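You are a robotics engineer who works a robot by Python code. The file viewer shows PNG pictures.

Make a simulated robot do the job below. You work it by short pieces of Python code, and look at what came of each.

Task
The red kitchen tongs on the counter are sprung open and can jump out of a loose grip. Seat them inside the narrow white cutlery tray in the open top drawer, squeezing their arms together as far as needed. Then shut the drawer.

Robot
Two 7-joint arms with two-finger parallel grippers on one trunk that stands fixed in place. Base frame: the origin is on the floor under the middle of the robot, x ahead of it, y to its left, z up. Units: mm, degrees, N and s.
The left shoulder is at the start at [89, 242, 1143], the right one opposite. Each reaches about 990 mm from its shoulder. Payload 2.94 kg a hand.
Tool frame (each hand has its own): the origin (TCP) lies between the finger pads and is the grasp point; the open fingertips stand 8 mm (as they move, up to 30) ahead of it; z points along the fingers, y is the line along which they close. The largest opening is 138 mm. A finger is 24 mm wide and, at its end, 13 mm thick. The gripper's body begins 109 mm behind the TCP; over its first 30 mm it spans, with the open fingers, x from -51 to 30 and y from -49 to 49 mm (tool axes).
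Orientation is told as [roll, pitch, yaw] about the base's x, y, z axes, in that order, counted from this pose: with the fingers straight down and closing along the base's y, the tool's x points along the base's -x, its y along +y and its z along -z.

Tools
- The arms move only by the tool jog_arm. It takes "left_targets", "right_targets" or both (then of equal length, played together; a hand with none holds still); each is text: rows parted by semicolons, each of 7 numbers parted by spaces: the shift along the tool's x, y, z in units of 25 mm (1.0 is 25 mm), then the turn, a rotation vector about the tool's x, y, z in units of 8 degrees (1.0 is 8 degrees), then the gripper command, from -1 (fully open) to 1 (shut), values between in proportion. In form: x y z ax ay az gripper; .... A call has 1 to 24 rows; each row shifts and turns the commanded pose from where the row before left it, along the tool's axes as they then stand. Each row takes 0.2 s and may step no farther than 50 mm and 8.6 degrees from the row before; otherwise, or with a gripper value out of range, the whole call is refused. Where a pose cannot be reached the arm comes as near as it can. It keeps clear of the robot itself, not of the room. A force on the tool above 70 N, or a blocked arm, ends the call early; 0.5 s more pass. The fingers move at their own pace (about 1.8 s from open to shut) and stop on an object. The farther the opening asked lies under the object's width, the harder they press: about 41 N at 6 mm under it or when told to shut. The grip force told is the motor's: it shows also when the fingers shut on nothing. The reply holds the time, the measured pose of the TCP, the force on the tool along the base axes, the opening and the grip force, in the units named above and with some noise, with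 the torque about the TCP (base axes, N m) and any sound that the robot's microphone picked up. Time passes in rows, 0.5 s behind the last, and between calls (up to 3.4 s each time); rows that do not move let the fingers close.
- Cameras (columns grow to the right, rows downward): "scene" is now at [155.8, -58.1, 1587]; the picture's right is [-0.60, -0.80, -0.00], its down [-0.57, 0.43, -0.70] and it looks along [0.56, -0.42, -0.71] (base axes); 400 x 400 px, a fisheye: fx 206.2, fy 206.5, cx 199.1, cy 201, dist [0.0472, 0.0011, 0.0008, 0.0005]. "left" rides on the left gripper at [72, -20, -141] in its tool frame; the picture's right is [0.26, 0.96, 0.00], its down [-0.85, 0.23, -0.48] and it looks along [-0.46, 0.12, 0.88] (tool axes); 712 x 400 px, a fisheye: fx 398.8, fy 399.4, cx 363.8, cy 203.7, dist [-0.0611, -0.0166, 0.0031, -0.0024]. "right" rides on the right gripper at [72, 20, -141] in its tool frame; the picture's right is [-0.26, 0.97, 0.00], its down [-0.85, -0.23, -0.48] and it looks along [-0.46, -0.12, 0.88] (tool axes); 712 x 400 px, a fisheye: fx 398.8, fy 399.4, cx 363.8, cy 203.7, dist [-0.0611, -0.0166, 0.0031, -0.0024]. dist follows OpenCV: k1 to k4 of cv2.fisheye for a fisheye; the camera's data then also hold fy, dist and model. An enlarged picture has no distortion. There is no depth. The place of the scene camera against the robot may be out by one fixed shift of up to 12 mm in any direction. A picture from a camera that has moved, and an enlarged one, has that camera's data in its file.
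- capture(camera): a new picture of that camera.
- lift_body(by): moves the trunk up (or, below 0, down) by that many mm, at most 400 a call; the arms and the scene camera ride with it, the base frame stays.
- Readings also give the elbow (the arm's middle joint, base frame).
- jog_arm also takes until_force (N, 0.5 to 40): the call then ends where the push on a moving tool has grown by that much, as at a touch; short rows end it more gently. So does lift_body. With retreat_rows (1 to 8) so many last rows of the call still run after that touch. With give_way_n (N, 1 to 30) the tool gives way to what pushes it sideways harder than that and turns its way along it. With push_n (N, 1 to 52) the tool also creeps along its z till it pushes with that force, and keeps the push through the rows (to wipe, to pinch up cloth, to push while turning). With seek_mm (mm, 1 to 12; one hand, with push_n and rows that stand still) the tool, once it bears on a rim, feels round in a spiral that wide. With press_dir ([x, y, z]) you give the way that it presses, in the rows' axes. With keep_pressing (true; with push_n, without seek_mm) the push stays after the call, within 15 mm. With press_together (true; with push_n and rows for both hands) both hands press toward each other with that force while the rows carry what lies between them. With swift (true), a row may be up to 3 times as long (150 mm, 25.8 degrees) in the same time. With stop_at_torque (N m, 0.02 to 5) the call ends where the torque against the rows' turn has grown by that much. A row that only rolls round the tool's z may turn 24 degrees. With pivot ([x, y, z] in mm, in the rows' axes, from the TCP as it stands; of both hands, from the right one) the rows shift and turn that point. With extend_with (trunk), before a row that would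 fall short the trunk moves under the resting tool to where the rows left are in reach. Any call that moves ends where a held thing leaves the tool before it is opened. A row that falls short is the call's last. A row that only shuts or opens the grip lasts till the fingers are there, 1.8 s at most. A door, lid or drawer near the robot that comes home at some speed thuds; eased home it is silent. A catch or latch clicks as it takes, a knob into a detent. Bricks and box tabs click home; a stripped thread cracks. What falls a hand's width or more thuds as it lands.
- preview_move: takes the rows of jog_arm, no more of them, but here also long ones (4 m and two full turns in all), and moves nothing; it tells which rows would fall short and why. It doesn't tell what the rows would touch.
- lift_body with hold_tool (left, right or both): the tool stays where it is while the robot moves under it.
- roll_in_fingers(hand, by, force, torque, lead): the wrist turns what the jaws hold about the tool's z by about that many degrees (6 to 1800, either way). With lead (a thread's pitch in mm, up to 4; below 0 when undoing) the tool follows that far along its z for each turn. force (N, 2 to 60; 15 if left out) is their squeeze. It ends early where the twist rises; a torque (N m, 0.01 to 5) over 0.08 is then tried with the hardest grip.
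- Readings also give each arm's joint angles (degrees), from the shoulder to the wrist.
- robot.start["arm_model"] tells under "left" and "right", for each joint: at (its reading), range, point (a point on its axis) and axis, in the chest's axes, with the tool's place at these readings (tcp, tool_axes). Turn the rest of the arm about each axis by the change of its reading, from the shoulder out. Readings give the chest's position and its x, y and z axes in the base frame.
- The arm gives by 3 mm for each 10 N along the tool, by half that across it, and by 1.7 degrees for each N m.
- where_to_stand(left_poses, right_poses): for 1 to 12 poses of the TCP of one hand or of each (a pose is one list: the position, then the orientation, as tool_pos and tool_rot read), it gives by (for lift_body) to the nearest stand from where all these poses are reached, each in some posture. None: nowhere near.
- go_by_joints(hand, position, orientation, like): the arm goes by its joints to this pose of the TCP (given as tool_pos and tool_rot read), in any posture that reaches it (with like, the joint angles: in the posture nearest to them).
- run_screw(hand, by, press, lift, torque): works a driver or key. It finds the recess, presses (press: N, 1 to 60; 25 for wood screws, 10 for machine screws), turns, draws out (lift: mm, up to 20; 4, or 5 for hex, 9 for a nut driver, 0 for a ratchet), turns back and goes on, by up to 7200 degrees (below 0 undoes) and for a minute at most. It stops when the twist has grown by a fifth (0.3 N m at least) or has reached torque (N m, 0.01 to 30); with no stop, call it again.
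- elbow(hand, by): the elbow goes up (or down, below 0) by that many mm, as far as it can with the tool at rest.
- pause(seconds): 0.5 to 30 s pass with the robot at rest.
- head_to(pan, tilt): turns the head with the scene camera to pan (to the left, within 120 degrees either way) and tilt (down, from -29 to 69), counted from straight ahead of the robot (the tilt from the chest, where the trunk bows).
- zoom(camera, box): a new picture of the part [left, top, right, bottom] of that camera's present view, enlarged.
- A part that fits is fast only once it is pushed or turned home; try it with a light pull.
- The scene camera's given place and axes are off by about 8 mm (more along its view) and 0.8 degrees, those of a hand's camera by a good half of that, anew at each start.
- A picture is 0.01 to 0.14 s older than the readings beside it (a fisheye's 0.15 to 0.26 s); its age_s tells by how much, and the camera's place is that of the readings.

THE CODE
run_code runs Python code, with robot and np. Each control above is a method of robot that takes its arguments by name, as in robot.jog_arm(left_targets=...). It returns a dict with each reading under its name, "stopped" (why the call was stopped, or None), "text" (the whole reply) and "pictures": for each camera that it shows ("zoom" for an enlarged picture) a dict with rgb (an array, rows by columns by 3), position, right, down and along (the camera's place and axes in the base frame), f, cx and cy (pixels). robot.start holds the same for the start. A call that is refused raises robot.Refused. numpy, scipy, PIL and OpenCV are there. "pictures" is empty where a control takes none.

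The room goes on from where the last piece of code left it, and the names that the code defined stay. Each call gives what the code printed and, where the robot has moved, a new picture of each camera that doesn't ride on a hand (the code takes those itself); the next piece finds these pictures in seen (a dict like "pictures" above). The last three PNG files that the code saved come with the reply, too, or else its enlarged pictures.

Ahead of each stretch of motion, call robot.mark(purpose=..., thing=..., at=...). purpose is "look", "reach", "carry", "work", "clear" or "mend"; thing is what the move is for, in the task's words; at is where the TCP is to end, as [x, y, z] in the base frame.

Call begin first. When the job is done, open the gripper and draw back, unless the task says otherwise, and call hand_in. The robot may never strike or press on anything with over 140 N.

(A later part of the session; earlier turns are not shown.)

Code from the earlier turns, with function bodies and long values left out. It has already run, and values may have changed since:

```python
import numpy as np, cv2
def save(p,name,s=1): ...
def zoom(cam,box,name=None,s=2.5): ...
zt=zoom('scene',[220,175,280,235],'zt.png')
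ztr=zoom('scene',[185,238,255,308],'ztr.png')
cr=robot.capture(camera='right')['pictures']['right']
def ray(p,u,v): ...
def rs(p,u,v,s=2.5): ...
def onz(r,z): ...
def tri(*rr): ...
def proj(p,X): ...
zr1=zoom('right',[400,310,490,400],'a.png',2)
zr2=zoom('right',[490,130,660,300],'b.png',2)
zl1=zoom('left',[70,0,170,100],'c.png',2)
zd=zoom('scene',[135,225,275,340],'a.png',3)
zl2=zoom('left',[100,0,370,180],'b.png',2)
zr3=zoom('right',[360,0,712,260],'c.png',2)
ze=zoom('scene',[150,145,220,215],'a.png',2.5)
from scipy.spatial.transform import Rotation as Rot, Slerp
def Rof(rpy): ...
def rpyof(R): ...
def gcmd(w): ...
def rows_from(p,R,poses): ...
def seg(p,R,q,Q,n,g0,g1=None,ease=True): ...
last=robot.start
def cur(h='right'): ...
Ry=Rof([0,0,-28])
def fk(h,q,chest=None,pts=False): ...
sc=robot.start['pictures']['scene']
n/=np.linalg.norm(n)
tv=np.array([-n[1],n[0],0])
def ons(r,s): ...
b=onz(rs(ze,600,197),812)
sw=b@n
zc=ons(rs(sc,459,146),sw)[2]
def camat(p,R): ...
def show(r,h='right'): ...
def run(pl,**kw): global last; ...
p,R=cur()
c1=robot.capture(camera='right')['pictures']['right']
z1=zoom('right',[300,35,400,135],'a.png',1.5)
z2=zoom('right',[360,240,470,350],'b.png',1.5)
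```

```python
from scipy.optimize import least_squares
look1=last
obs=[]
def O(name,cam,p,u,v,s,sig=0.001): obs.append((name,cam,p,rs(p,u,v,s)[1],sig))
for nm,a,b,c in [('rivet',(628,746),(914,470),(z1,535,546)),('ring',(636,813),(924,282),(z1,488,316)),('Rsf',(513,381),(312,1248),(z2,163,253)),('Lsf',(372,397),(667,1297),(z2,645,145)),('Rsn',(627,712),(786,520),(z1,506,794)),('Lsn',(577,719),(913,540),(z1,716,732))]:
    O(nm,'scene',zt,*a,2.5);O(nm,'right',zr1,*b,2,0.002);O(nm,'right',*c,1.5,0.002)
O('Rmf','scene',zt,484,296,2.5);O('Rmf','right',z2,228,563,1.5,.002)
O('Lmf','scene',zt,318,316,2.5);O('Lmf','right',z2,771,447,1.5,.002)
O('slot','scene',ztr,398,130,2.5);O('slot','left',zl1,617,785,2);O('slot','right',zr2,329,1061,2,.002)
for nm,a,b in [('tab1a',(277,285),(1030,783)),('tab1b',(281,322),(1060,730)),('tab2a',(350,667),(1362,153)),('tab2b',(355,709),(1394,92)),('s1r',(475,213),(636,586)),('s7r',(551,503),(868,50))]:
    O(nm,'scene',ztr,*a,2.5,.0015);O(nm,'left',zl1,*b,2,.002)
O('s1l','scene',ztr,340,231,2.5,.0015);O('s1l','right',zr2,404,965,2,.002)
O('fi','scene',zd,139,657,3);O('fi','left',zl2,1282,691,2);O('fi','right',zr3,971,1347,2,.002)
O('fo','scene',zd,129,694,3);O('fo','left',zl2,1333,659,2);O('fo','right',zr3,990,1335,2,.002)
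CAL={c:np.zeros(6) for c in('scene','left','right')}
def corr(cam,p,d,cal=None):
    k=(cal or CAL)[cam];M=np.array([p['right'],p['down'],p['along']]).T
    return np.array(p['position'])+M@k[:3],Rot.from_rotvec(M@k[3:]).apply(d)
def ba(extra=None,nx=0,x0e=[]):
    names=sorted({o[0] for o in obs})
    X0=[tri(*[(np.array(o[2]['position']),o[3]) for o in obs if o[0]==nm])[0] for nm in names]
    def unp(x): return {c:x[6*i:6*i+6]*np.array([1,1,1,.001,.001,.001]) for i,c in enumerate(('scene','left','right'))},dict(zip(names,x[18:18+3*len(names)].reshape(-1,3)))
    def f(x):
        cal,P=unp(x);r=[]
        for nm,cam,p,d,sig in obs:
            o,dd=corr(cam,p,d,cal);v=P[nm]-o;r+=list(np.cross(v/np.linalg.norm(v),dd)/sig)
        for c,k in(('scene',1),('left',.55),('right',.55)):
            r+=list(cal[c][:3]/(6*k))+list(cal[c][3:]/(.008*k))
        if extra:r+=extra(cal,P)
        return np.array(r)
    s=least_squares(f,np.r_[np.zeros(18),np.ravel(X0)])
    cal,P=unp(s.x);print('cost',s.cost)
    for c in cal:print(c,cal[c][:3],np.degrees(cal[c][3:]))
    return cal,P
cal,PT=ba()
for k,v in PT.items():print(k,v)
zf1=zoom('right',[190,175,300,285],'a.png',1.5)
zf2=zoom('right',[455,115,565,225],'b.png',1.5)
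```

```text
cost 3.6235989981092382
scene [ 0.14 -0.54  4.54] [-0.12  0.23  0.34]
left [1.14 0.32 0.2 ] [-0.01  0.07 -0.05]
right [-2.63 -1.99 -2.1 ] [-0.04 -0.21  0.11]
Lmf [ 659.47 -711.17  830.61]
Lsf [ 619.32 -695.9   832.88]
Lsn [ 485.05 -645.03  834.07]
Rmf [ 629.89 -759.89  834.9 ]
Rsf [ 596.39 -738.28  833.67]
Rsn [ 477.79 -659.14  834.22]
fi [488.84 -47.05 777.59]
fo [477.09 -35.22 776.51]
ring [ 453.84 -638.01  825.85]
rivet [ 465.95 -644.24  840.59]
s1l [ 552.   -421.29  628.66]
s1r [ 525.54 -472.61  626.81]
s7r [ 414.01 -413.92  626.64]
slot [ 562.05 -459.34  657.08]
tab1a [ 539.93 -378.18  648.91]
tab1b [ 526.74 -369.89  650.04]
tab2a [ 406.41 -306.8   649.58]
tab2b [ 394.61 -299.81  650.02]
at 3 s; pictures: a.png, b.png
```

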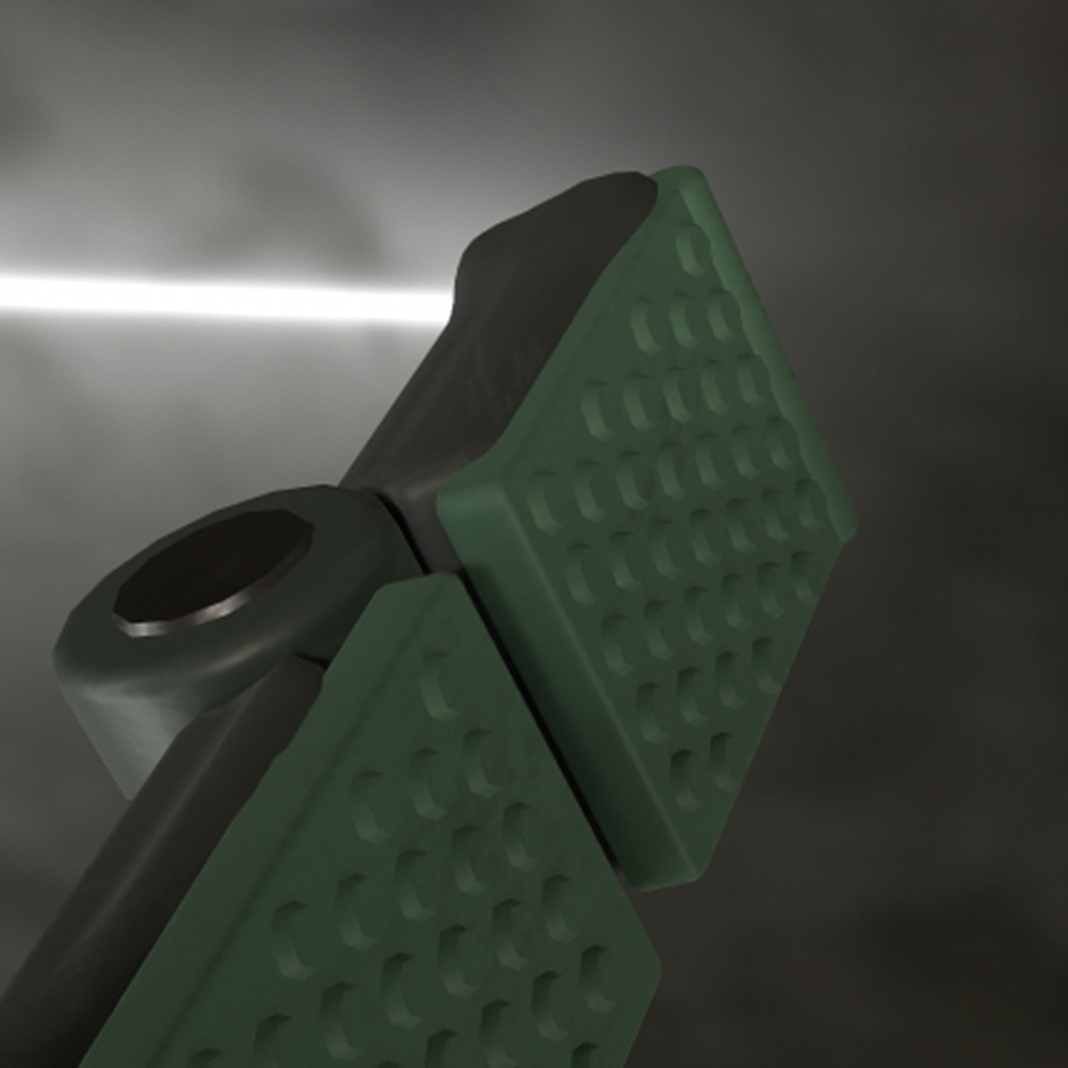

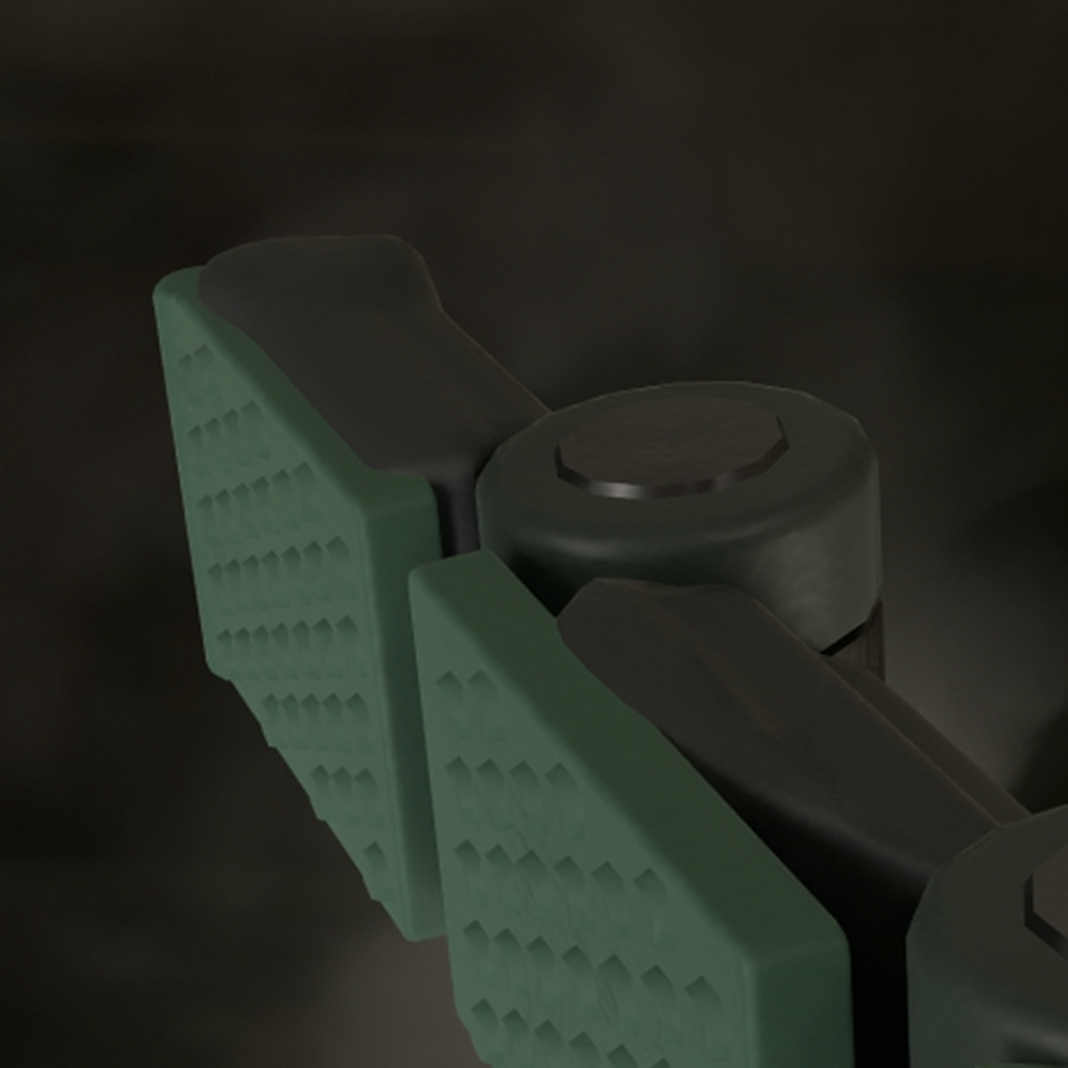

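```python
CAL=cal
def rc(cam,p,u,v,s): return corr(cam,p,rs(p,u,v,s)[1])
def totool(r,st):
    p,R=np.array(st['right_tool_pos']),Rof(st['right_tool_rot']);return R.T@(r[0]-p),R.T@r[1]
def onax(r,i,v): o,d=r;return o+d*(v-o[i])/d[i]
for f_ in (rs,lambda *a:rc('right',*a)):
  for a,b in [((700,168),(153,290)),((858,525),(208,668)),((505,487),(365,515)),((700,880),(408,940))]:
    ra,rb=totool(f_(zf1,*a,1.5),look1),totool(f_(zf2,*b,1.5),look1)
    zs=np.linspace(-40,60,1001);w=[onax(rb,2,z)[1]-onax(ra,2,z)[1] for z in zs];z=np.interp(101,w,zs)
    print(onax(ra,2,z),onax(rb,2,z))
  print('knuckle',onax(totool(f_(zf2,878,470,1.5),look1),0,14),onax(totool(f_(zf2,478,500,1.5),look1),0,14),onax(totool(f_(zf2,420,260,1.5),look1),0,10))
zc_=826
Lt=onz(rc('right',z2,899,823,1.5),zc_);Rt=onz(rc('right',z2,316,937,1.5),zc_);re=onz(rc('right',z1,462,200,1.5),zc_)
print('tips',Lt,Rt,'ring end',re,'len',np.linalg.norm((Lt+Rt)/2-re),np.linalg.norm(Lt-Rt))
print('tips scene',onz(rc('scene',zt,265,207,2.5),zc_),onz(rc('scene',zt,445,186,2.5),zc_))
print('cap dia',np.linalg.norm(onz(rc('right',z1,423,540,1.5),837)-onz(rc('right',z1,649,530,1.5),837)))
m=(PT['Lsf']+PT['Rsf'])/2-PT['rivet'];print('yaw',np.degrees(np.arctan2(m[1],m[0])));m=(Lt+Rt)/2-re;print(np.degrees(np.arctan2(m[1],m[0])))
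zz=667
a=onz(rc('scene',ztr,396,114,2.5),zz);b=onz(rc('scene',ztr,573,847,2.5),zz);print('rim inner',a,b,np.linalg.norm(a-b))
a=onz(rc('scene',ztr,400,172,2.5),627);print('floor far',a,onz(rc('left',zl1,690,752,2),627))
s1=onz(rc('scene',ztr,407,222,2.5),627);s12=onz(rc('scene',ztr,546,803,2.5),627);print(s1,s12,np.linalg.norm(s1-s12),2*np.linalg.norm((s1+s12)/2-a))
```

```text
[  8.63 -47.91  23.27] [ 8.72 53.09 23.27]
[-15.05 -47.85  22.99] [-14.77  53.15  22.99]
[ 10.45 -47.26 -12.72] [ 10.35  53.74 -12.72]
[-12.52 -47.42 -12.63] [-12.16  53.58 -12.63]
knuckle [ 14.    69.68 -26.61] [ 14.    56.14 -21.09] [10.   65.01 15.13]
[ 12.17 -50.38  22.27] [12.02 50.62 22.27]
[-11.53 -50.4   21.99] [-11.45  50.6   21.99]
[ 13.98 -49.65 -13.71] [ 13.66  51.35 -13.71]
[ -9.01 -49.88 -13.63] [ -8.82  51.12 -13.63]
knuckle [ 14.    69.92 -21.41] [ 14.    55.68 -15.54] [10.   64.74 22.04]
tips [ 716.08 -735.84  826.  ] [ 685.23 -795.49  826.  ] ring end [ 447.22 -633.93  826.  ] len 285.6257817332131 67.15877902425609
tips scene [ 714.26 -740.41  826.  ] [ 683.61 -799.68  826.  ]
cap dia 15.875868588825735
yaw -27.174798855484937
-27.463990419020725
rim inner [ 563.95 -459.03  667.  ] [ 311.48 -325.5   667.  ] 285.6105007736357
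floor far [ 558.98 -459.7   627.  ] [ 557.24 -465.67  627.  ]
[ 539.2  -446.95  627.  ] [ 334.63 -339.3   627.  ] 231.16212218821923 278.07495967207274
at 3 s; pictures: none, as the robot has not moved
```

```python
from scipy.interpolate import PchipInterpolator
yaw=-27.3;ax=np.array([np.cos(np.radians(yaw)),np.sin(np.radians(yaw)),0]);Rg=Rof([0,0,yaw])
G=PT['rivet']+90*ax;G[2]=843.5
p,R=cur()
hx=[.12,.38,.66,.88,.98,1,1,1];vz=[.04,.15,.32,.52,.71,.86,.96,1];ws=[92,82,72,64,60,60,60,60]
sl=Slerp([0,1],Rot.from_matrix([R,Rg]))
pl=[(p+(G-p)*np.array([a,a,b]),sl(a).as_matrix(),gcmd(w)) for a,b,w in zip(hx,vz,ws)]
robot.mark(purpose='reach',thing='red kitchen tongs',at=G.tolist());print(G)
run(pl)
c2=robot.capture(camera='right')['pictures']['right'];save(c2,'a.png',2);look2=last
```

```text
[ 545.92 -685.51  843.5 ]
stopped None t 5.5
{'right_tool_pos': [545.7, -685.9, 842.4], 'right_tool_rot': [0.3, 0.0, -27.4], 'right_wrist_force': [0.6, 0.4, -1.0], 'right_ft_torque': [0.0, -0.03, -0.05], 'right_grip_width': 60.4, 'right_grip_force': 0.0, 'right_joint angles': [91.6, 28.4, 111.1, 80.4, 91.9, 86.7, 116.7], 'right_elbow': [452.1, -340.7, 1124.1], "right joints allow a turn about the tool's z of": [50.0, -290.0], 'chest position': [46.1, 0.1, 1124.2]}
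at 6 s; pictures: scene, a.png
```

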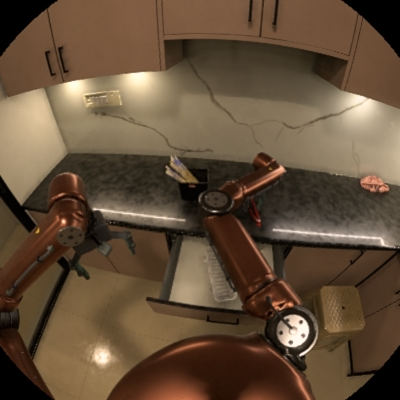

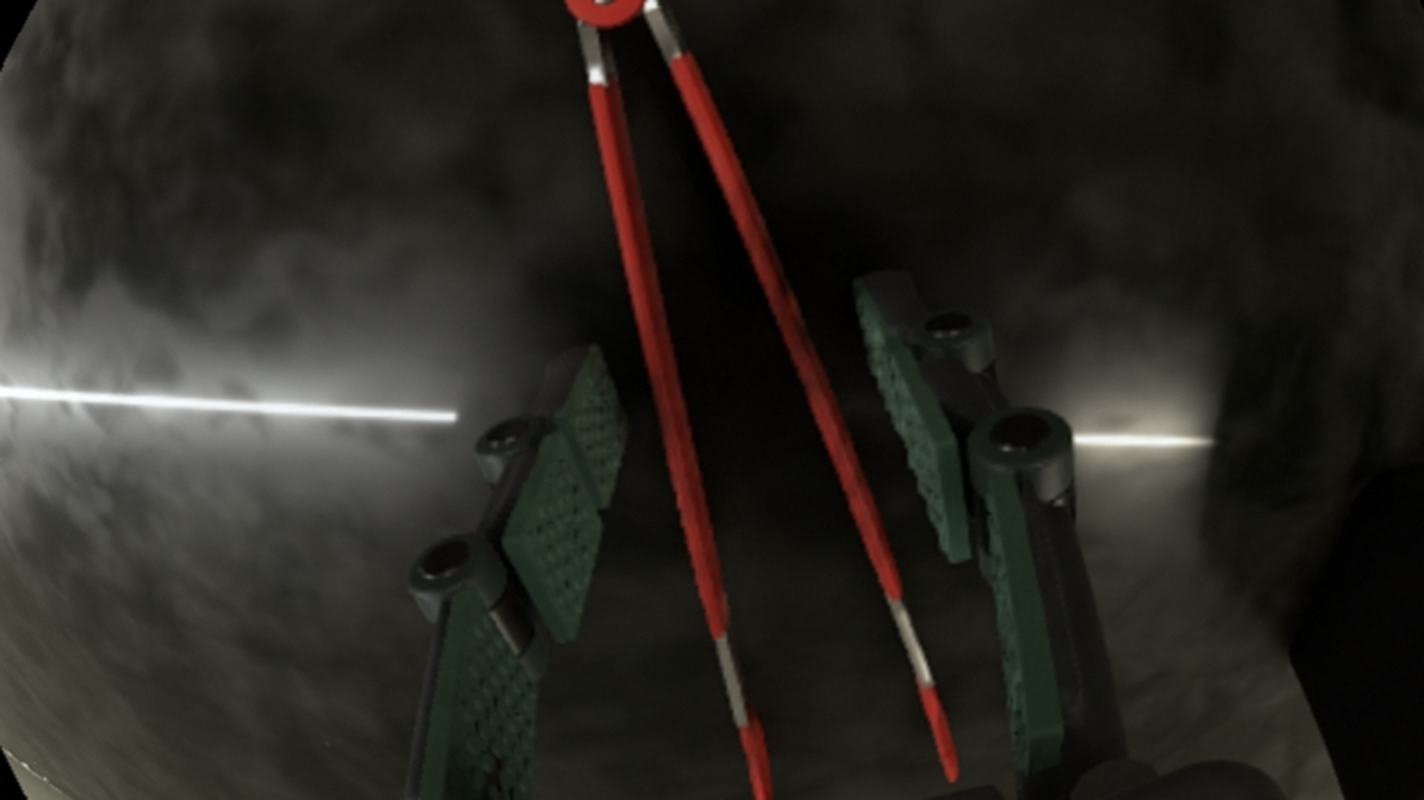

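```python
z4=zoom('right',[270,0,360,90],'a.png',1.5)
z5=zoom('right',[345,250,495,400],'b.png',1.5)
z6=zoom('right',[270,100,470,300],'c.png',1.5)
```

```text
at 6 s; pictures: a.png, b.png, c.png
```

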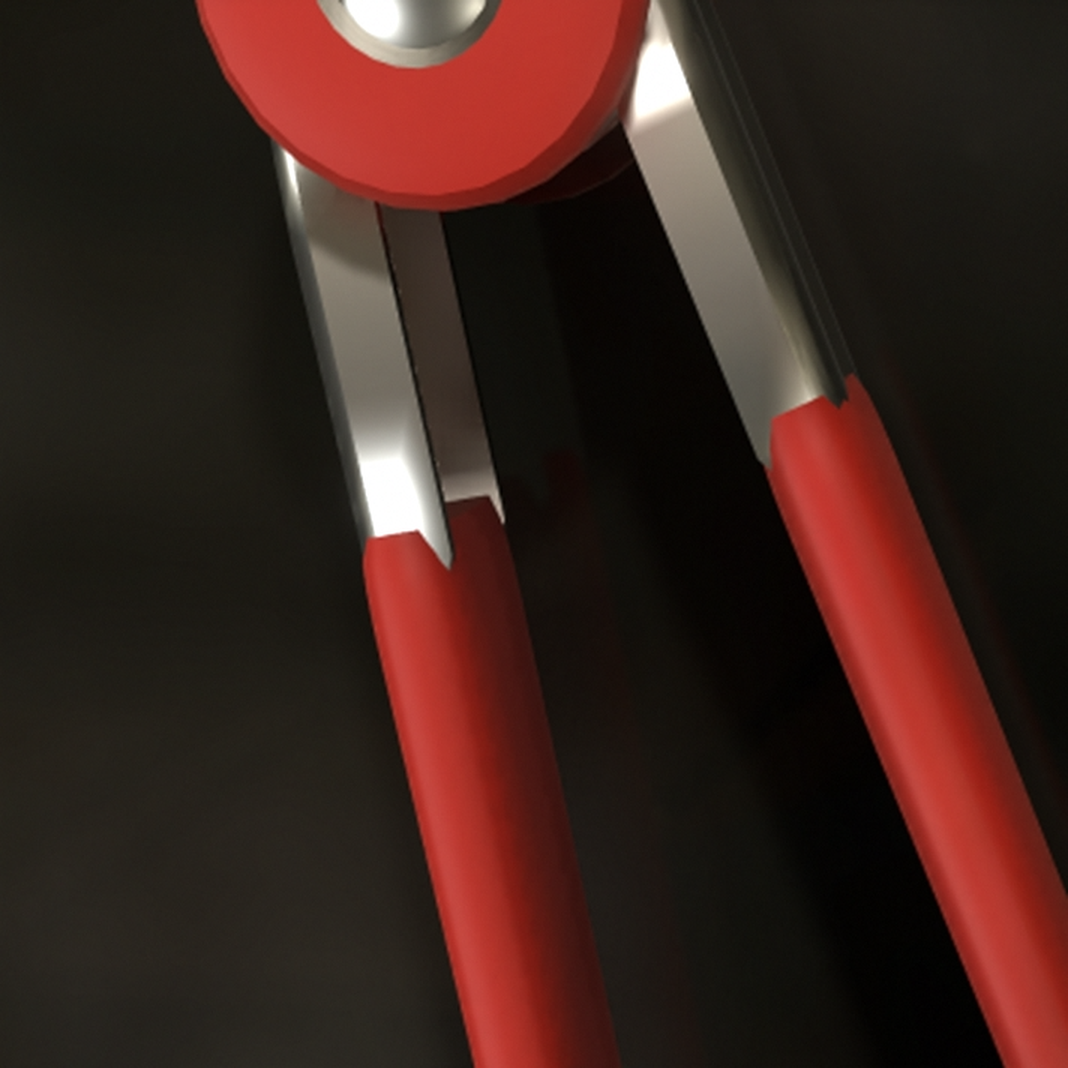

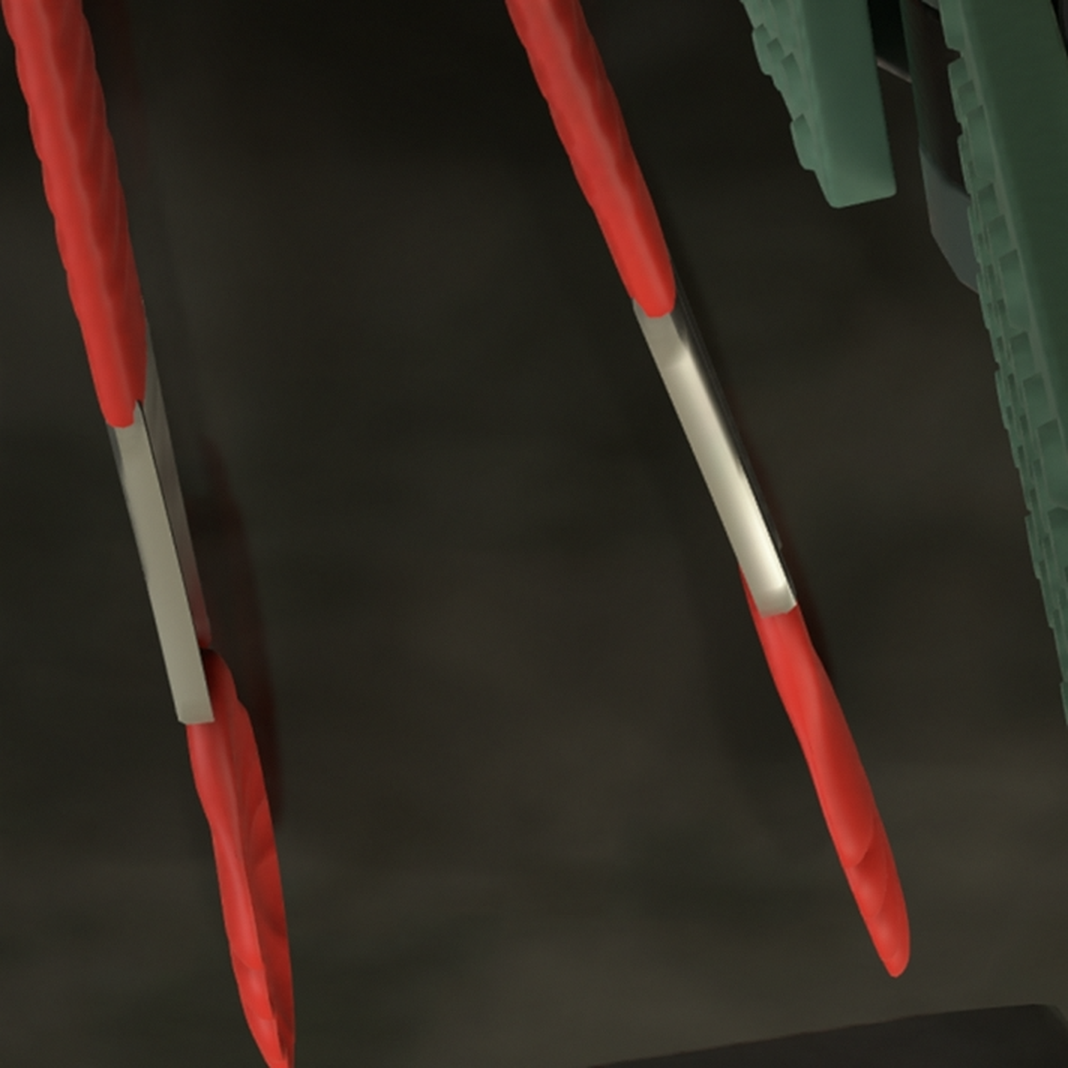

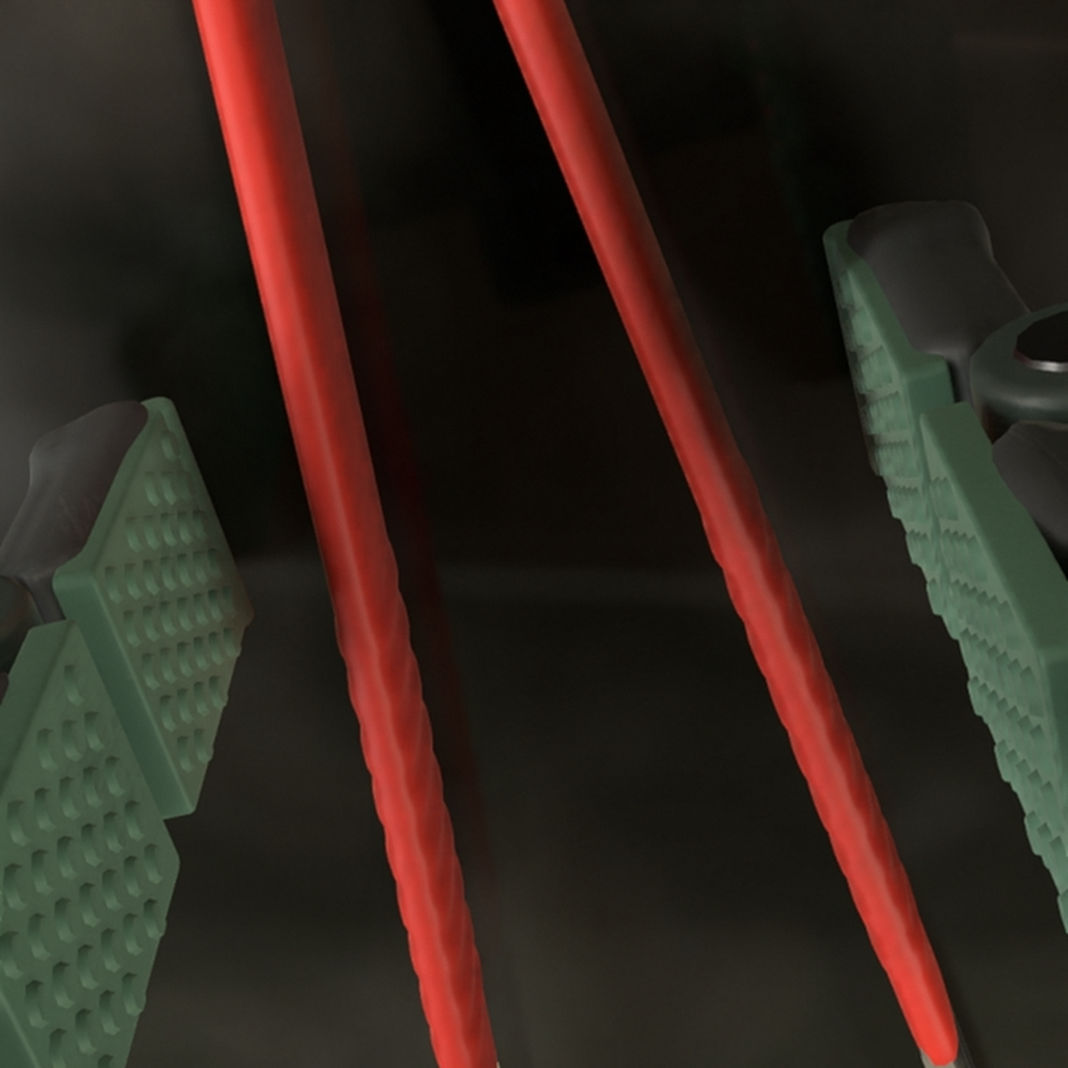

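```python
for nm,z_,uv in [('Rsn',z4,(397,533)),('Lsn',z4,(802,405)),('Rsf',z5,(122,426)),('Lsf',z5,(658,316)),('Rmf',z5,(197,722)),('Lmf',z5,(779,612))]:
    O(nm,'right',z_,*uv,1.5,.003)
fing=[(zf1,(700,168),zf2,(153,290),look1,101,12),(zf1,(858,525),zf2,(208,668),look1,101,-12),(z6,(170,400),z6,(823,236),look2,61,12),(z6,(254,612),z6,(872,468),look2,61,-12)]
def extra(cal,P,pr=False):
    r=[]
    for pa,a,pb,b,st,w,x in fing:
        ra=totool(corr('right',pa,rs(pa,*a,1.5)[1],cal),st);rb=totool(corr('right',pb,rs(pb,*b,1.5)[1],cal),st)
        w0,w1=[onax(rb,2,z)[1]-onax(ra,2,z)[1] for z in(0,40)];z=40*(w-w0)/(w1-w0)
        m=(onax(ra,2,z)+onax(rb,2,z))/2
        if pr:print(m)
        r+=[(m[0]-x*.98)/.7,m[1]/.7]
    return r
CAL,PT=ba(extra);extra(CAL,PT,True)
p,R=cur()
for k,v in PT.items():print(k,v,R.T@(v-p))
print('Ltip',tri(rc('right',z2,899,823,1.5),rc('right',z5,897,977,1.5)),onz(rc('right',z2,899,823,1.5),826),onz(rc('right',z5,897,977,1.5),826))
print('scallop',tri(rc('right',z2,848,692,1.5),rc('right',z5,853,866,1.5)))
```

```text
cost 5.788793648556265
scene [ 0.69 -0.45  4.25] [-0.15  0.18  0.27]
left [1.19 0.31 1.03] [-0.03  0.12 -0.02]
right [-1.58 -1.18 -2.15] [ 0.06 -0.46 -0.01]
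[11.68  0.2  21.88]
[-11.9    0.17  21.66]
[11.98 -0.2  27.33]
[-11.77  -0.15  27.83]
Lmf [ 661.06 -712.62  827.87] [-114.72   29.29   14.68]
Lsf [ 620.39 -697.14  830.69] [-71.48  24.33  11.84]
Lsn [ 485.39 -645.71  832.53] [72.04  7.88  9.91]
Rmf [ 633.05 -763.36  829.57] [-113.2   -28.64   12.68]
Rsf [ 597.13 -739.56  831.93] [-70.36 -24.03  10.34]
Rsn [ 478.02 -660.06  832.77] [71.98 -8.26  9.59]
fi [489.65 -46.68 772.96] [343.94 541.35  72.28]
fo [477.8  -34.76 771.86] [359.94 546.47  73.4 ]
ring [ 453.91 -638.65  824.54] [103.24  -0.38  17.85]
rivet [ 466.15 -644.89  839.23] [89.5  -0.21  3.17]
s1l [ 552.9  -422.31  624.66] [114.91 236.19 218.98]
s1r [ 526.19 -473.62  623.4 ] [115.01 178.34 219.94]
s7r [ 414.25 -414.97  622.95] [241.38 178.89 220.39]
slot [ 562.87 -460.42  653.62] [ 88.52 207.09 189.87]
tab1a [ 540.64 -378.96  645.43] [145.74 269.14 198.39]
tab1b [ 527.41 -370.69  646.5 ] [161.3  270.41 197.32]
tab2a [ 406.59 -307.55  645.72] [297.62 270.85 198.1 ]
tab2b [ 394.74 -300.55  646.14] [311.37 271.61 197.69]
Ltip (array([ 708.8, -733. ,  832.6]), [0.2, 0.2]) [ 715.44 -736.    826.  ] [ 718.46 -737.53  826.  ]
scallop (array([ 686.9, -724.2,  835.6]), [0.3, 0.3])
at 6 s; pictures: none, as the robot has not moved
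```

```python
p,R=cur()
robot.mark(purpose='work',thing='red kitchen tongs',at=p.tolist())
run([(p,R,gcmd(w)) for w in (46,35,26,17,0,0,0)])
c3=robot.capture(camera='right')['pictures']['right'];save(c3,'a.png',2);look3=last
```

```text
stopped None t 9.0
{'right_tool_pos': [545.8, -686.0, 842.9], 'right_tool_rot': [0.3, 0.0, -27.4], 'right_wrist_force': [0.5, 0.4, 0.3], 'right_mean force': [0.08, 0.04, 0.1], 'right_ft_torque': [-0.02, 0.01, 0.06], 'right_grip_width': 13.2, 'right_grip_force': 37.0, 'right_joint angles': [91.6, 28.5, 111.1, 80.3, 91.9, 86.7, 116.6], 'right_elbow': [450.5, -340.2, 1121.3], "right joints allow a turn about the tool's z of": [50.0, -290.0], 'chest position': [46.2, -0.0, 1124.2]}
at 9 s; pictures: scene, a.png
```

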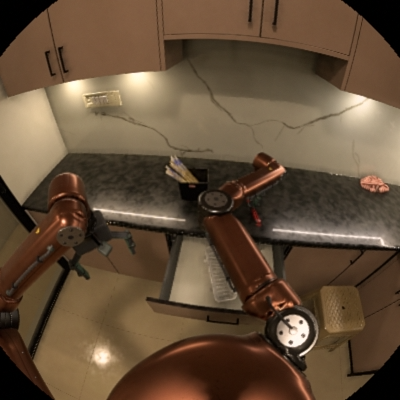

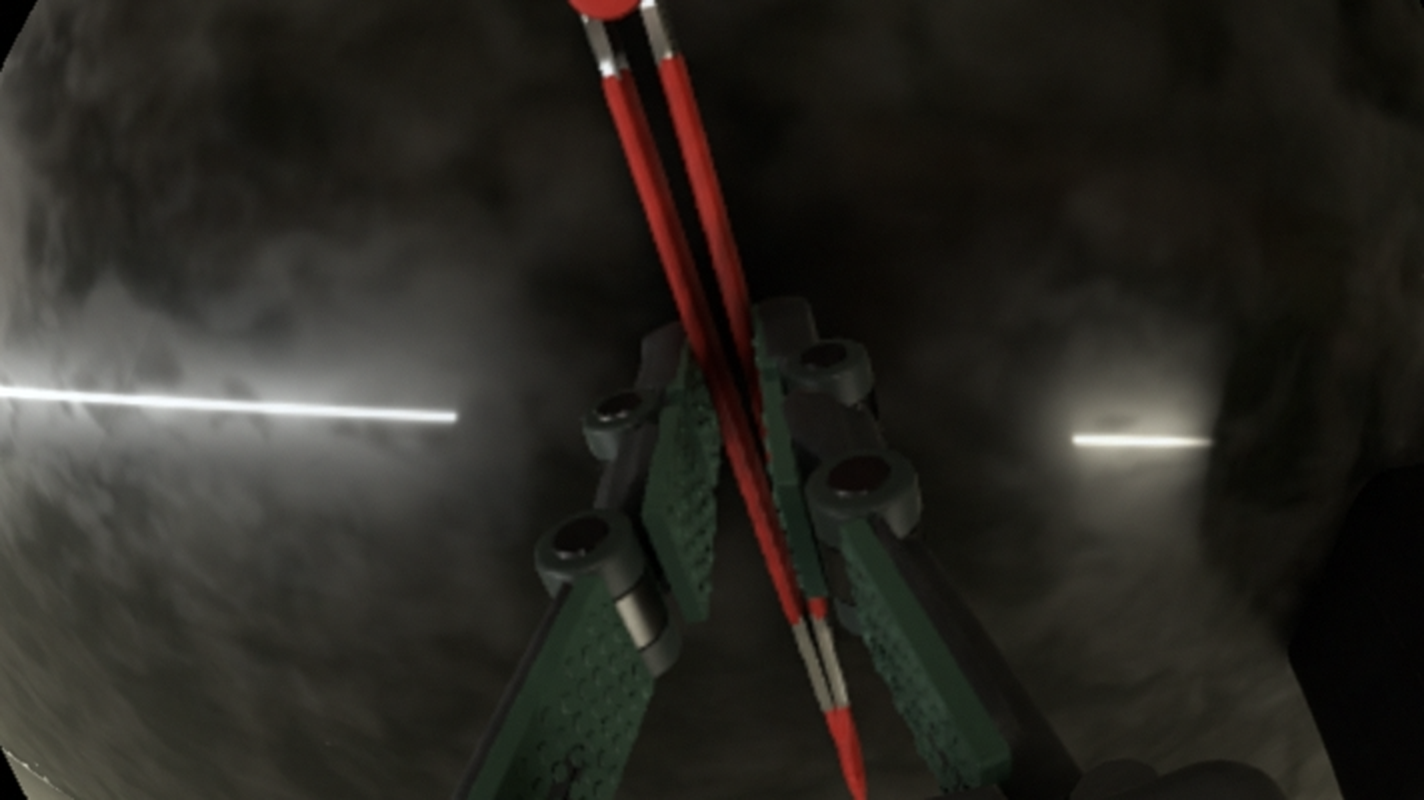

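```python
p,R=cur()
robot.mark(purpose='carry',thing='red kitchen tongs',at=(p+[0,0,150]).tolist())
last=robot.lift_body(by=150);print(last['text'])
c4=robot.capture(camera='right')['pictures']['right'];save(c4,'a.png',2);look4=last
cl4=robot.capture(camera='left')['pictures']['left'];save(cl4,'b.png',2)
```

```text
t: 11.4
left_tool_pos: [511.2, -9.3, 1224.3]
left_tool_rot: [-0.1, 0.1, 0.0]
left_wrist_force: [-1.1, 0.0, 0.0]
left_ft_torque: [-0.04, -0.02, 0.0]
left_grip_width: 138.2
left_grip_force: 0.0
left_joint angles: [93.8, 34.6, -50.7, 103.0, 102.4, -110.9, 91.1]
left_elbow: [419.6, 314.9, 1350.0]
right_tool_pos: [545.9, -686.4, 992.1]
right_tool_rot: [0.2, -0.2, -27.4]
right_wrist_force: [-0.1, -0.7, -1.8]
right_ft_torque: [0.06, 0.05, -0.01]
right_grip_width: 13.2
right_grip_force: 37.2
right_joint angles: [86.1, 28.5, 111.8, 72.5, 91.5, 85.7, 122.8]
right_elbow: [417.2, -351.9, 1276.6]
trunk travel left (down, up): [-446.0, 288.0]
chest position: [13.7, -1.1, 1274.8]
chest axes: [[0.9993, 0.0, -0.0366], [0.0, 1.0, 0.0004], [0.0366, -0.0004, 0.9993]]
head pan, tilt: [-36.6, 45.5]
at 11 s; pictures: scene, a.png, b.png
```

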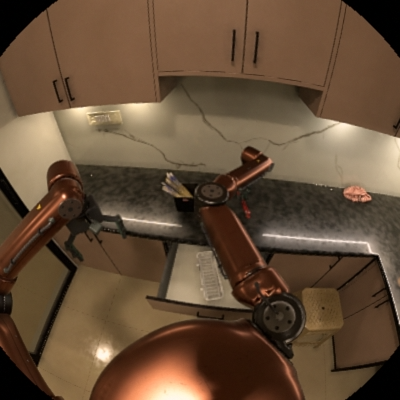

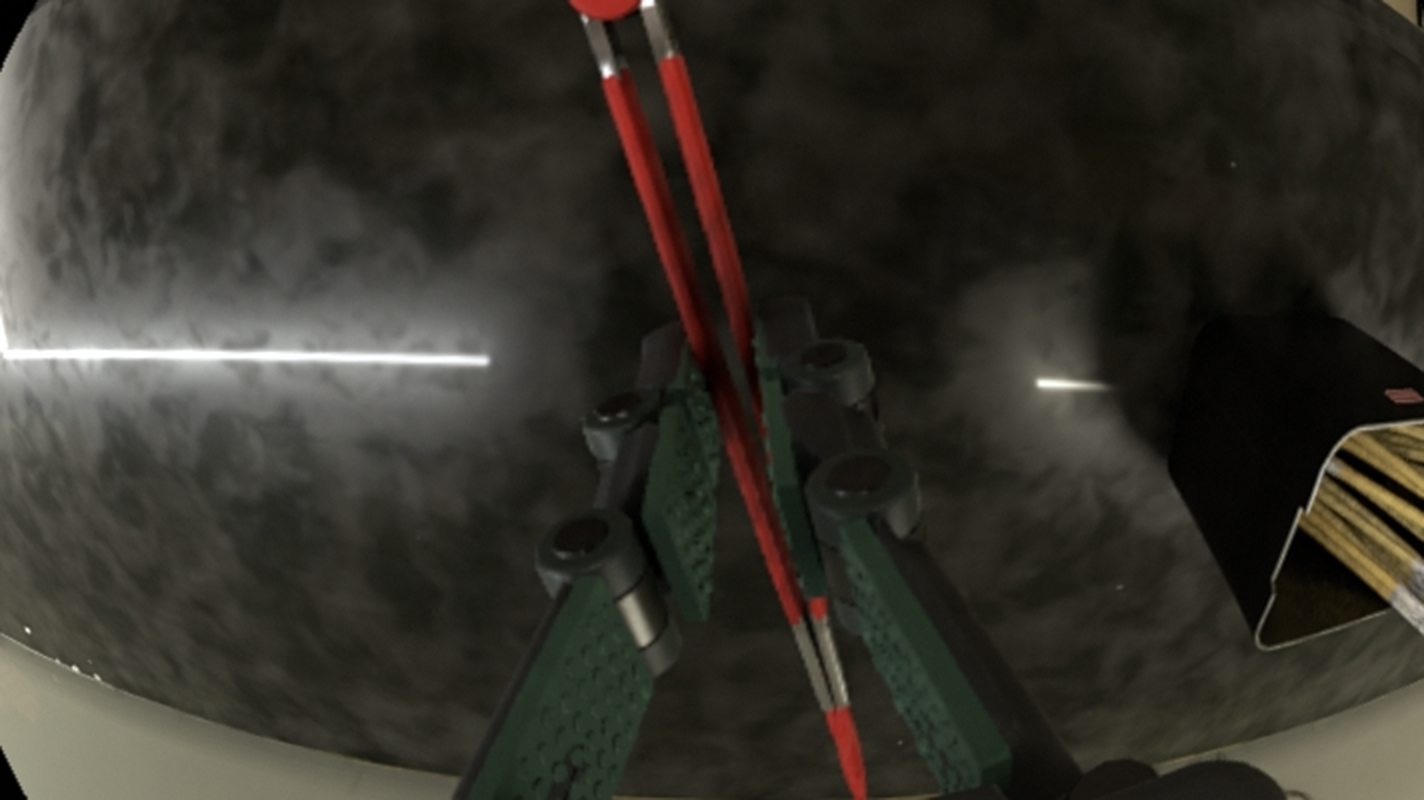

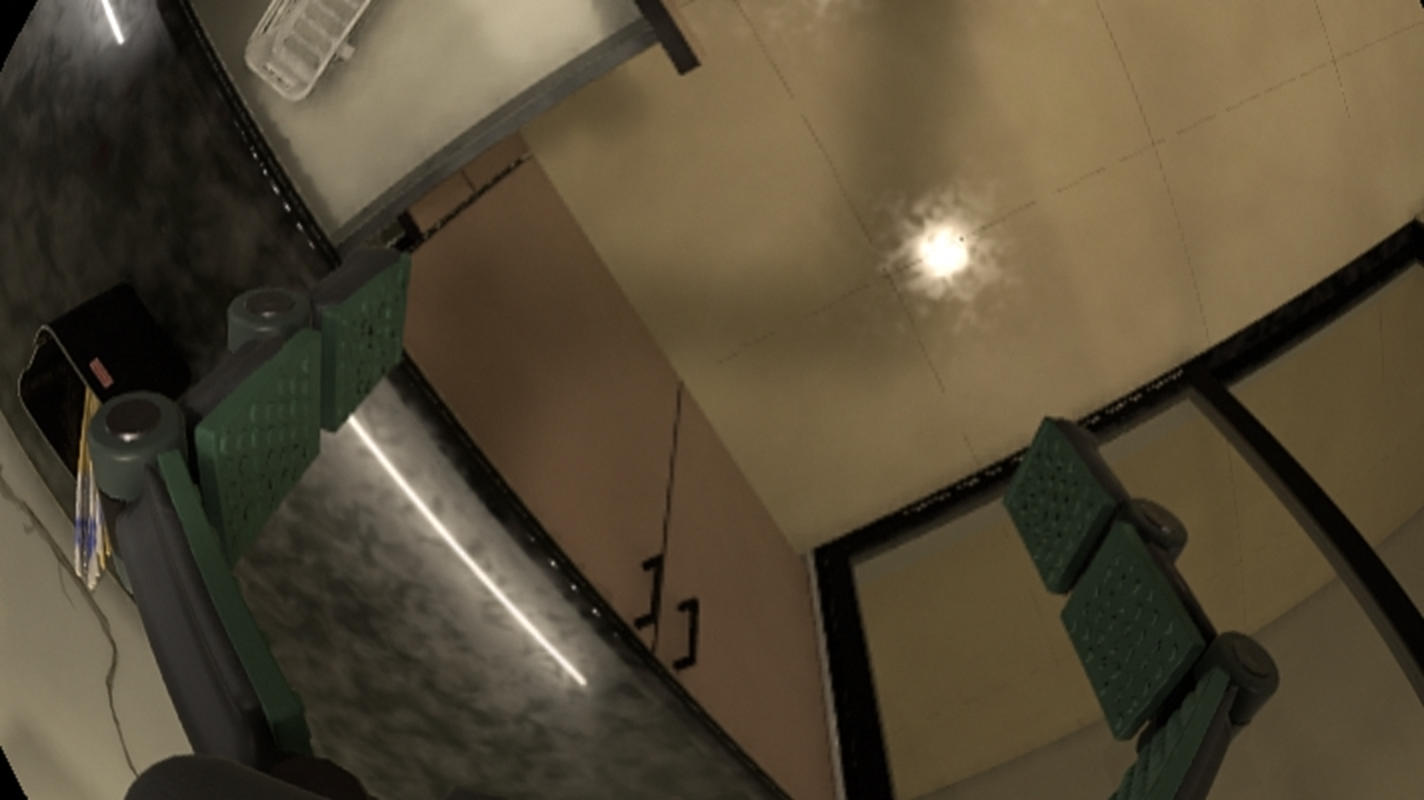

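```python
for z in (770,775,780):
  print('counter edge',z,[round(onz(rc(*a),z)@n,1) for a in [('scene',zd,430,168,3),('scene',zd,1000,232,3),('left',zl2,0,715,2),('left',zl2,330,1057,2),('right',zr2,0,988,2),('right',zr2,550,1260,2)]])
print('front inner',[round(onz(rc(*a),773)@n,1) for a in [('scene',zd,139,657,3),('scene',zd,1105,807,3),('left',zl2,893,0,2),('right',zr3,431,939,2)]])
zz=664
a=onz(rc('scene',ztr,396,114,2.5),zz);b=onz(rc('scene',ztr,573,847,2.5),zz);print('rim inner',a,b,np.linalg.norm(a-b),np.degrees(np.arctan2(*(a-b)[[1,0]])))
TC=(a+b)/2;F=TC-29*ax;print(F,F@n)
Pp=F+n*(510-F@n);print(Pp)
p,R=cur();Rt_=Rof([0,0,-27.7])
pl=seg(p,R,[Pp[0],Pp[1],865],Rt_,13,1)
print(robot.preview_move(right_targets=rows_from(p,R,pl+[([Pp[0],Pp[1],800],Rt_,1),([Pp[0],Pp[1],745],Rt_,1),([F[0],F[1],710],Rt_,1),([F[0],F[1],655],Rt_,1)]))['text'])
```

```text
counter edge 770 [np.float64(700.1), np.float64(701.4), np.float64(703.4), np.float64(704.1), np.float64(698.2), np.float64(698.1)]
counter edge 775 [np.float64(696.7), np.float64(698.0), np.float64(699.2), np.float64(699.9), np.float64(695.8), np.float64(695.6)]
counter edge 780 [np.float64(693.4), np.float64(694.7), np.float64(695.0), np.float64(695.7), np.float64(693.4), np.float64(693.2)]
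front inner [np.float64(380.7), np.float64(378.8), np.float64(379.3), np.float64(377.7)]
rim inner [ 564.59 -459.81  664.  ] [ 311.2  -326.27  664.  ] 286.42998109256837 -27.790459324929103
[ 412.12 -379.74  664.  ] 560.0238175402394
[ 376.6  -344.52  664.  ]
every row is in reach
at 11 s; pictures: scene
```

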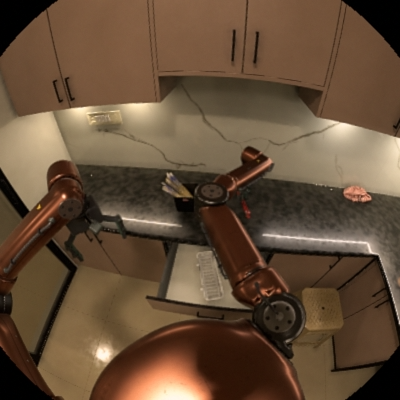

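```python
robot.mark(purpose='carry',thing='red kitchen tongs',at=[Pp[0],Pp[1],865])
run(pl);look5=last
c5=robot.capture(camera='right')['pictures']['right'];save(c5,'a.png',2)
cl5=robot.capture(camera='left')['pictures']['left'];save(cl5,'b.png',2)
```

```text
stopped None t 14.6
{'right_tool_pos': [374.0, -344.4, 868.7], 'right_tool_rot': [-0.2, 0.0, -27.5], 'right_wrist_force': [0.1, 0.8, -0.7], 'right_ft_torque': [0.04, 0.08, 0.0], 'right_grip_width': 13.2, 'right_grip_force': 37.2, 'right_joint angles': [101.8, -23.6, 143.8, 137.5, 119.5, 70.7, 105.7], 'right_elbow': [348.8, -13.3, 1253.8], "right joints allow a turn about the tool's z of": [60.0, -270.0], 'chest position': [13.6, -0.7, 1274.9]}
at 15 s; pictures: scene, a.png, b.png
```

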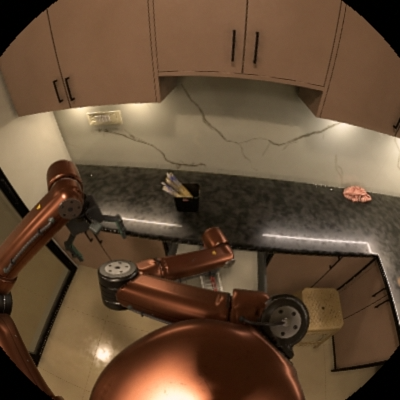

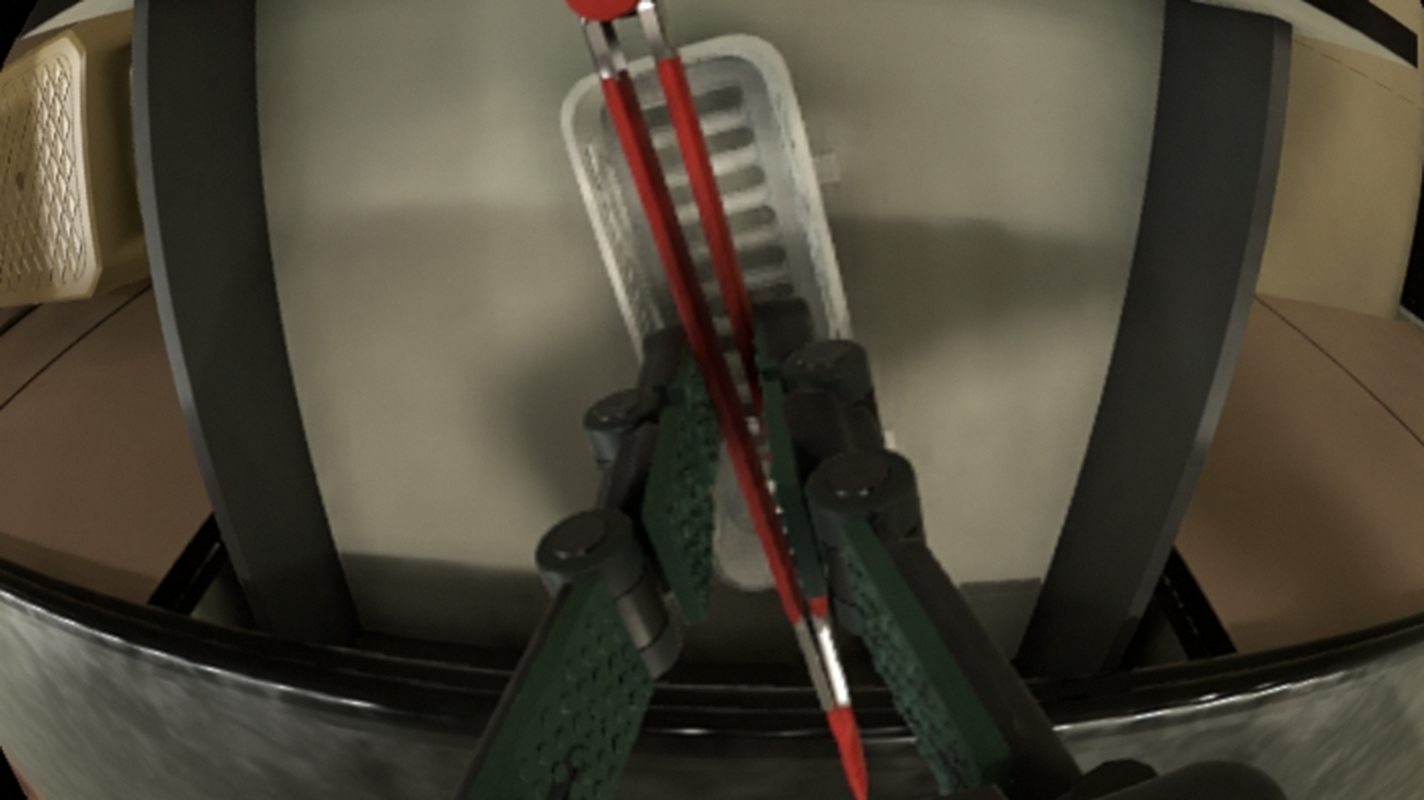

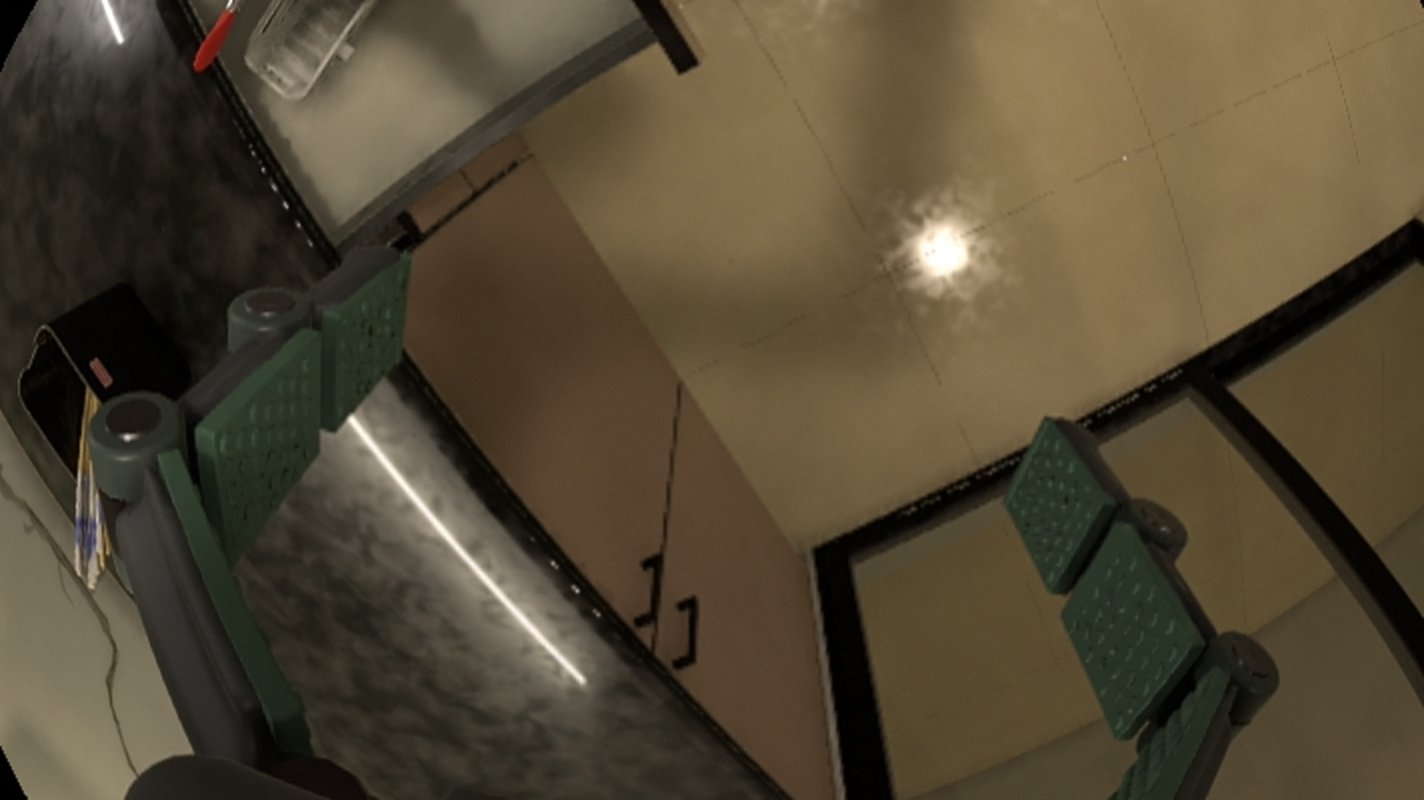

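```python
y1=zoom('right',[270,0,430,160],'a.png',1.5)
y2=zoom('right',[340,220,430,310],'b.png',1.5)
y3=zoom('left',[90,0,190,100],'c.png',2)
p,R=cur()
for c in (c5,y1,y2): print(R.T@(c['position']-p))
```

```text
[  72.64   21.45 -140.58]
[  72.64   21.45 -140.58]
[  72.64   21.45 -140.58]
at 15 s; pictures: a.png, b.png, c.png
```

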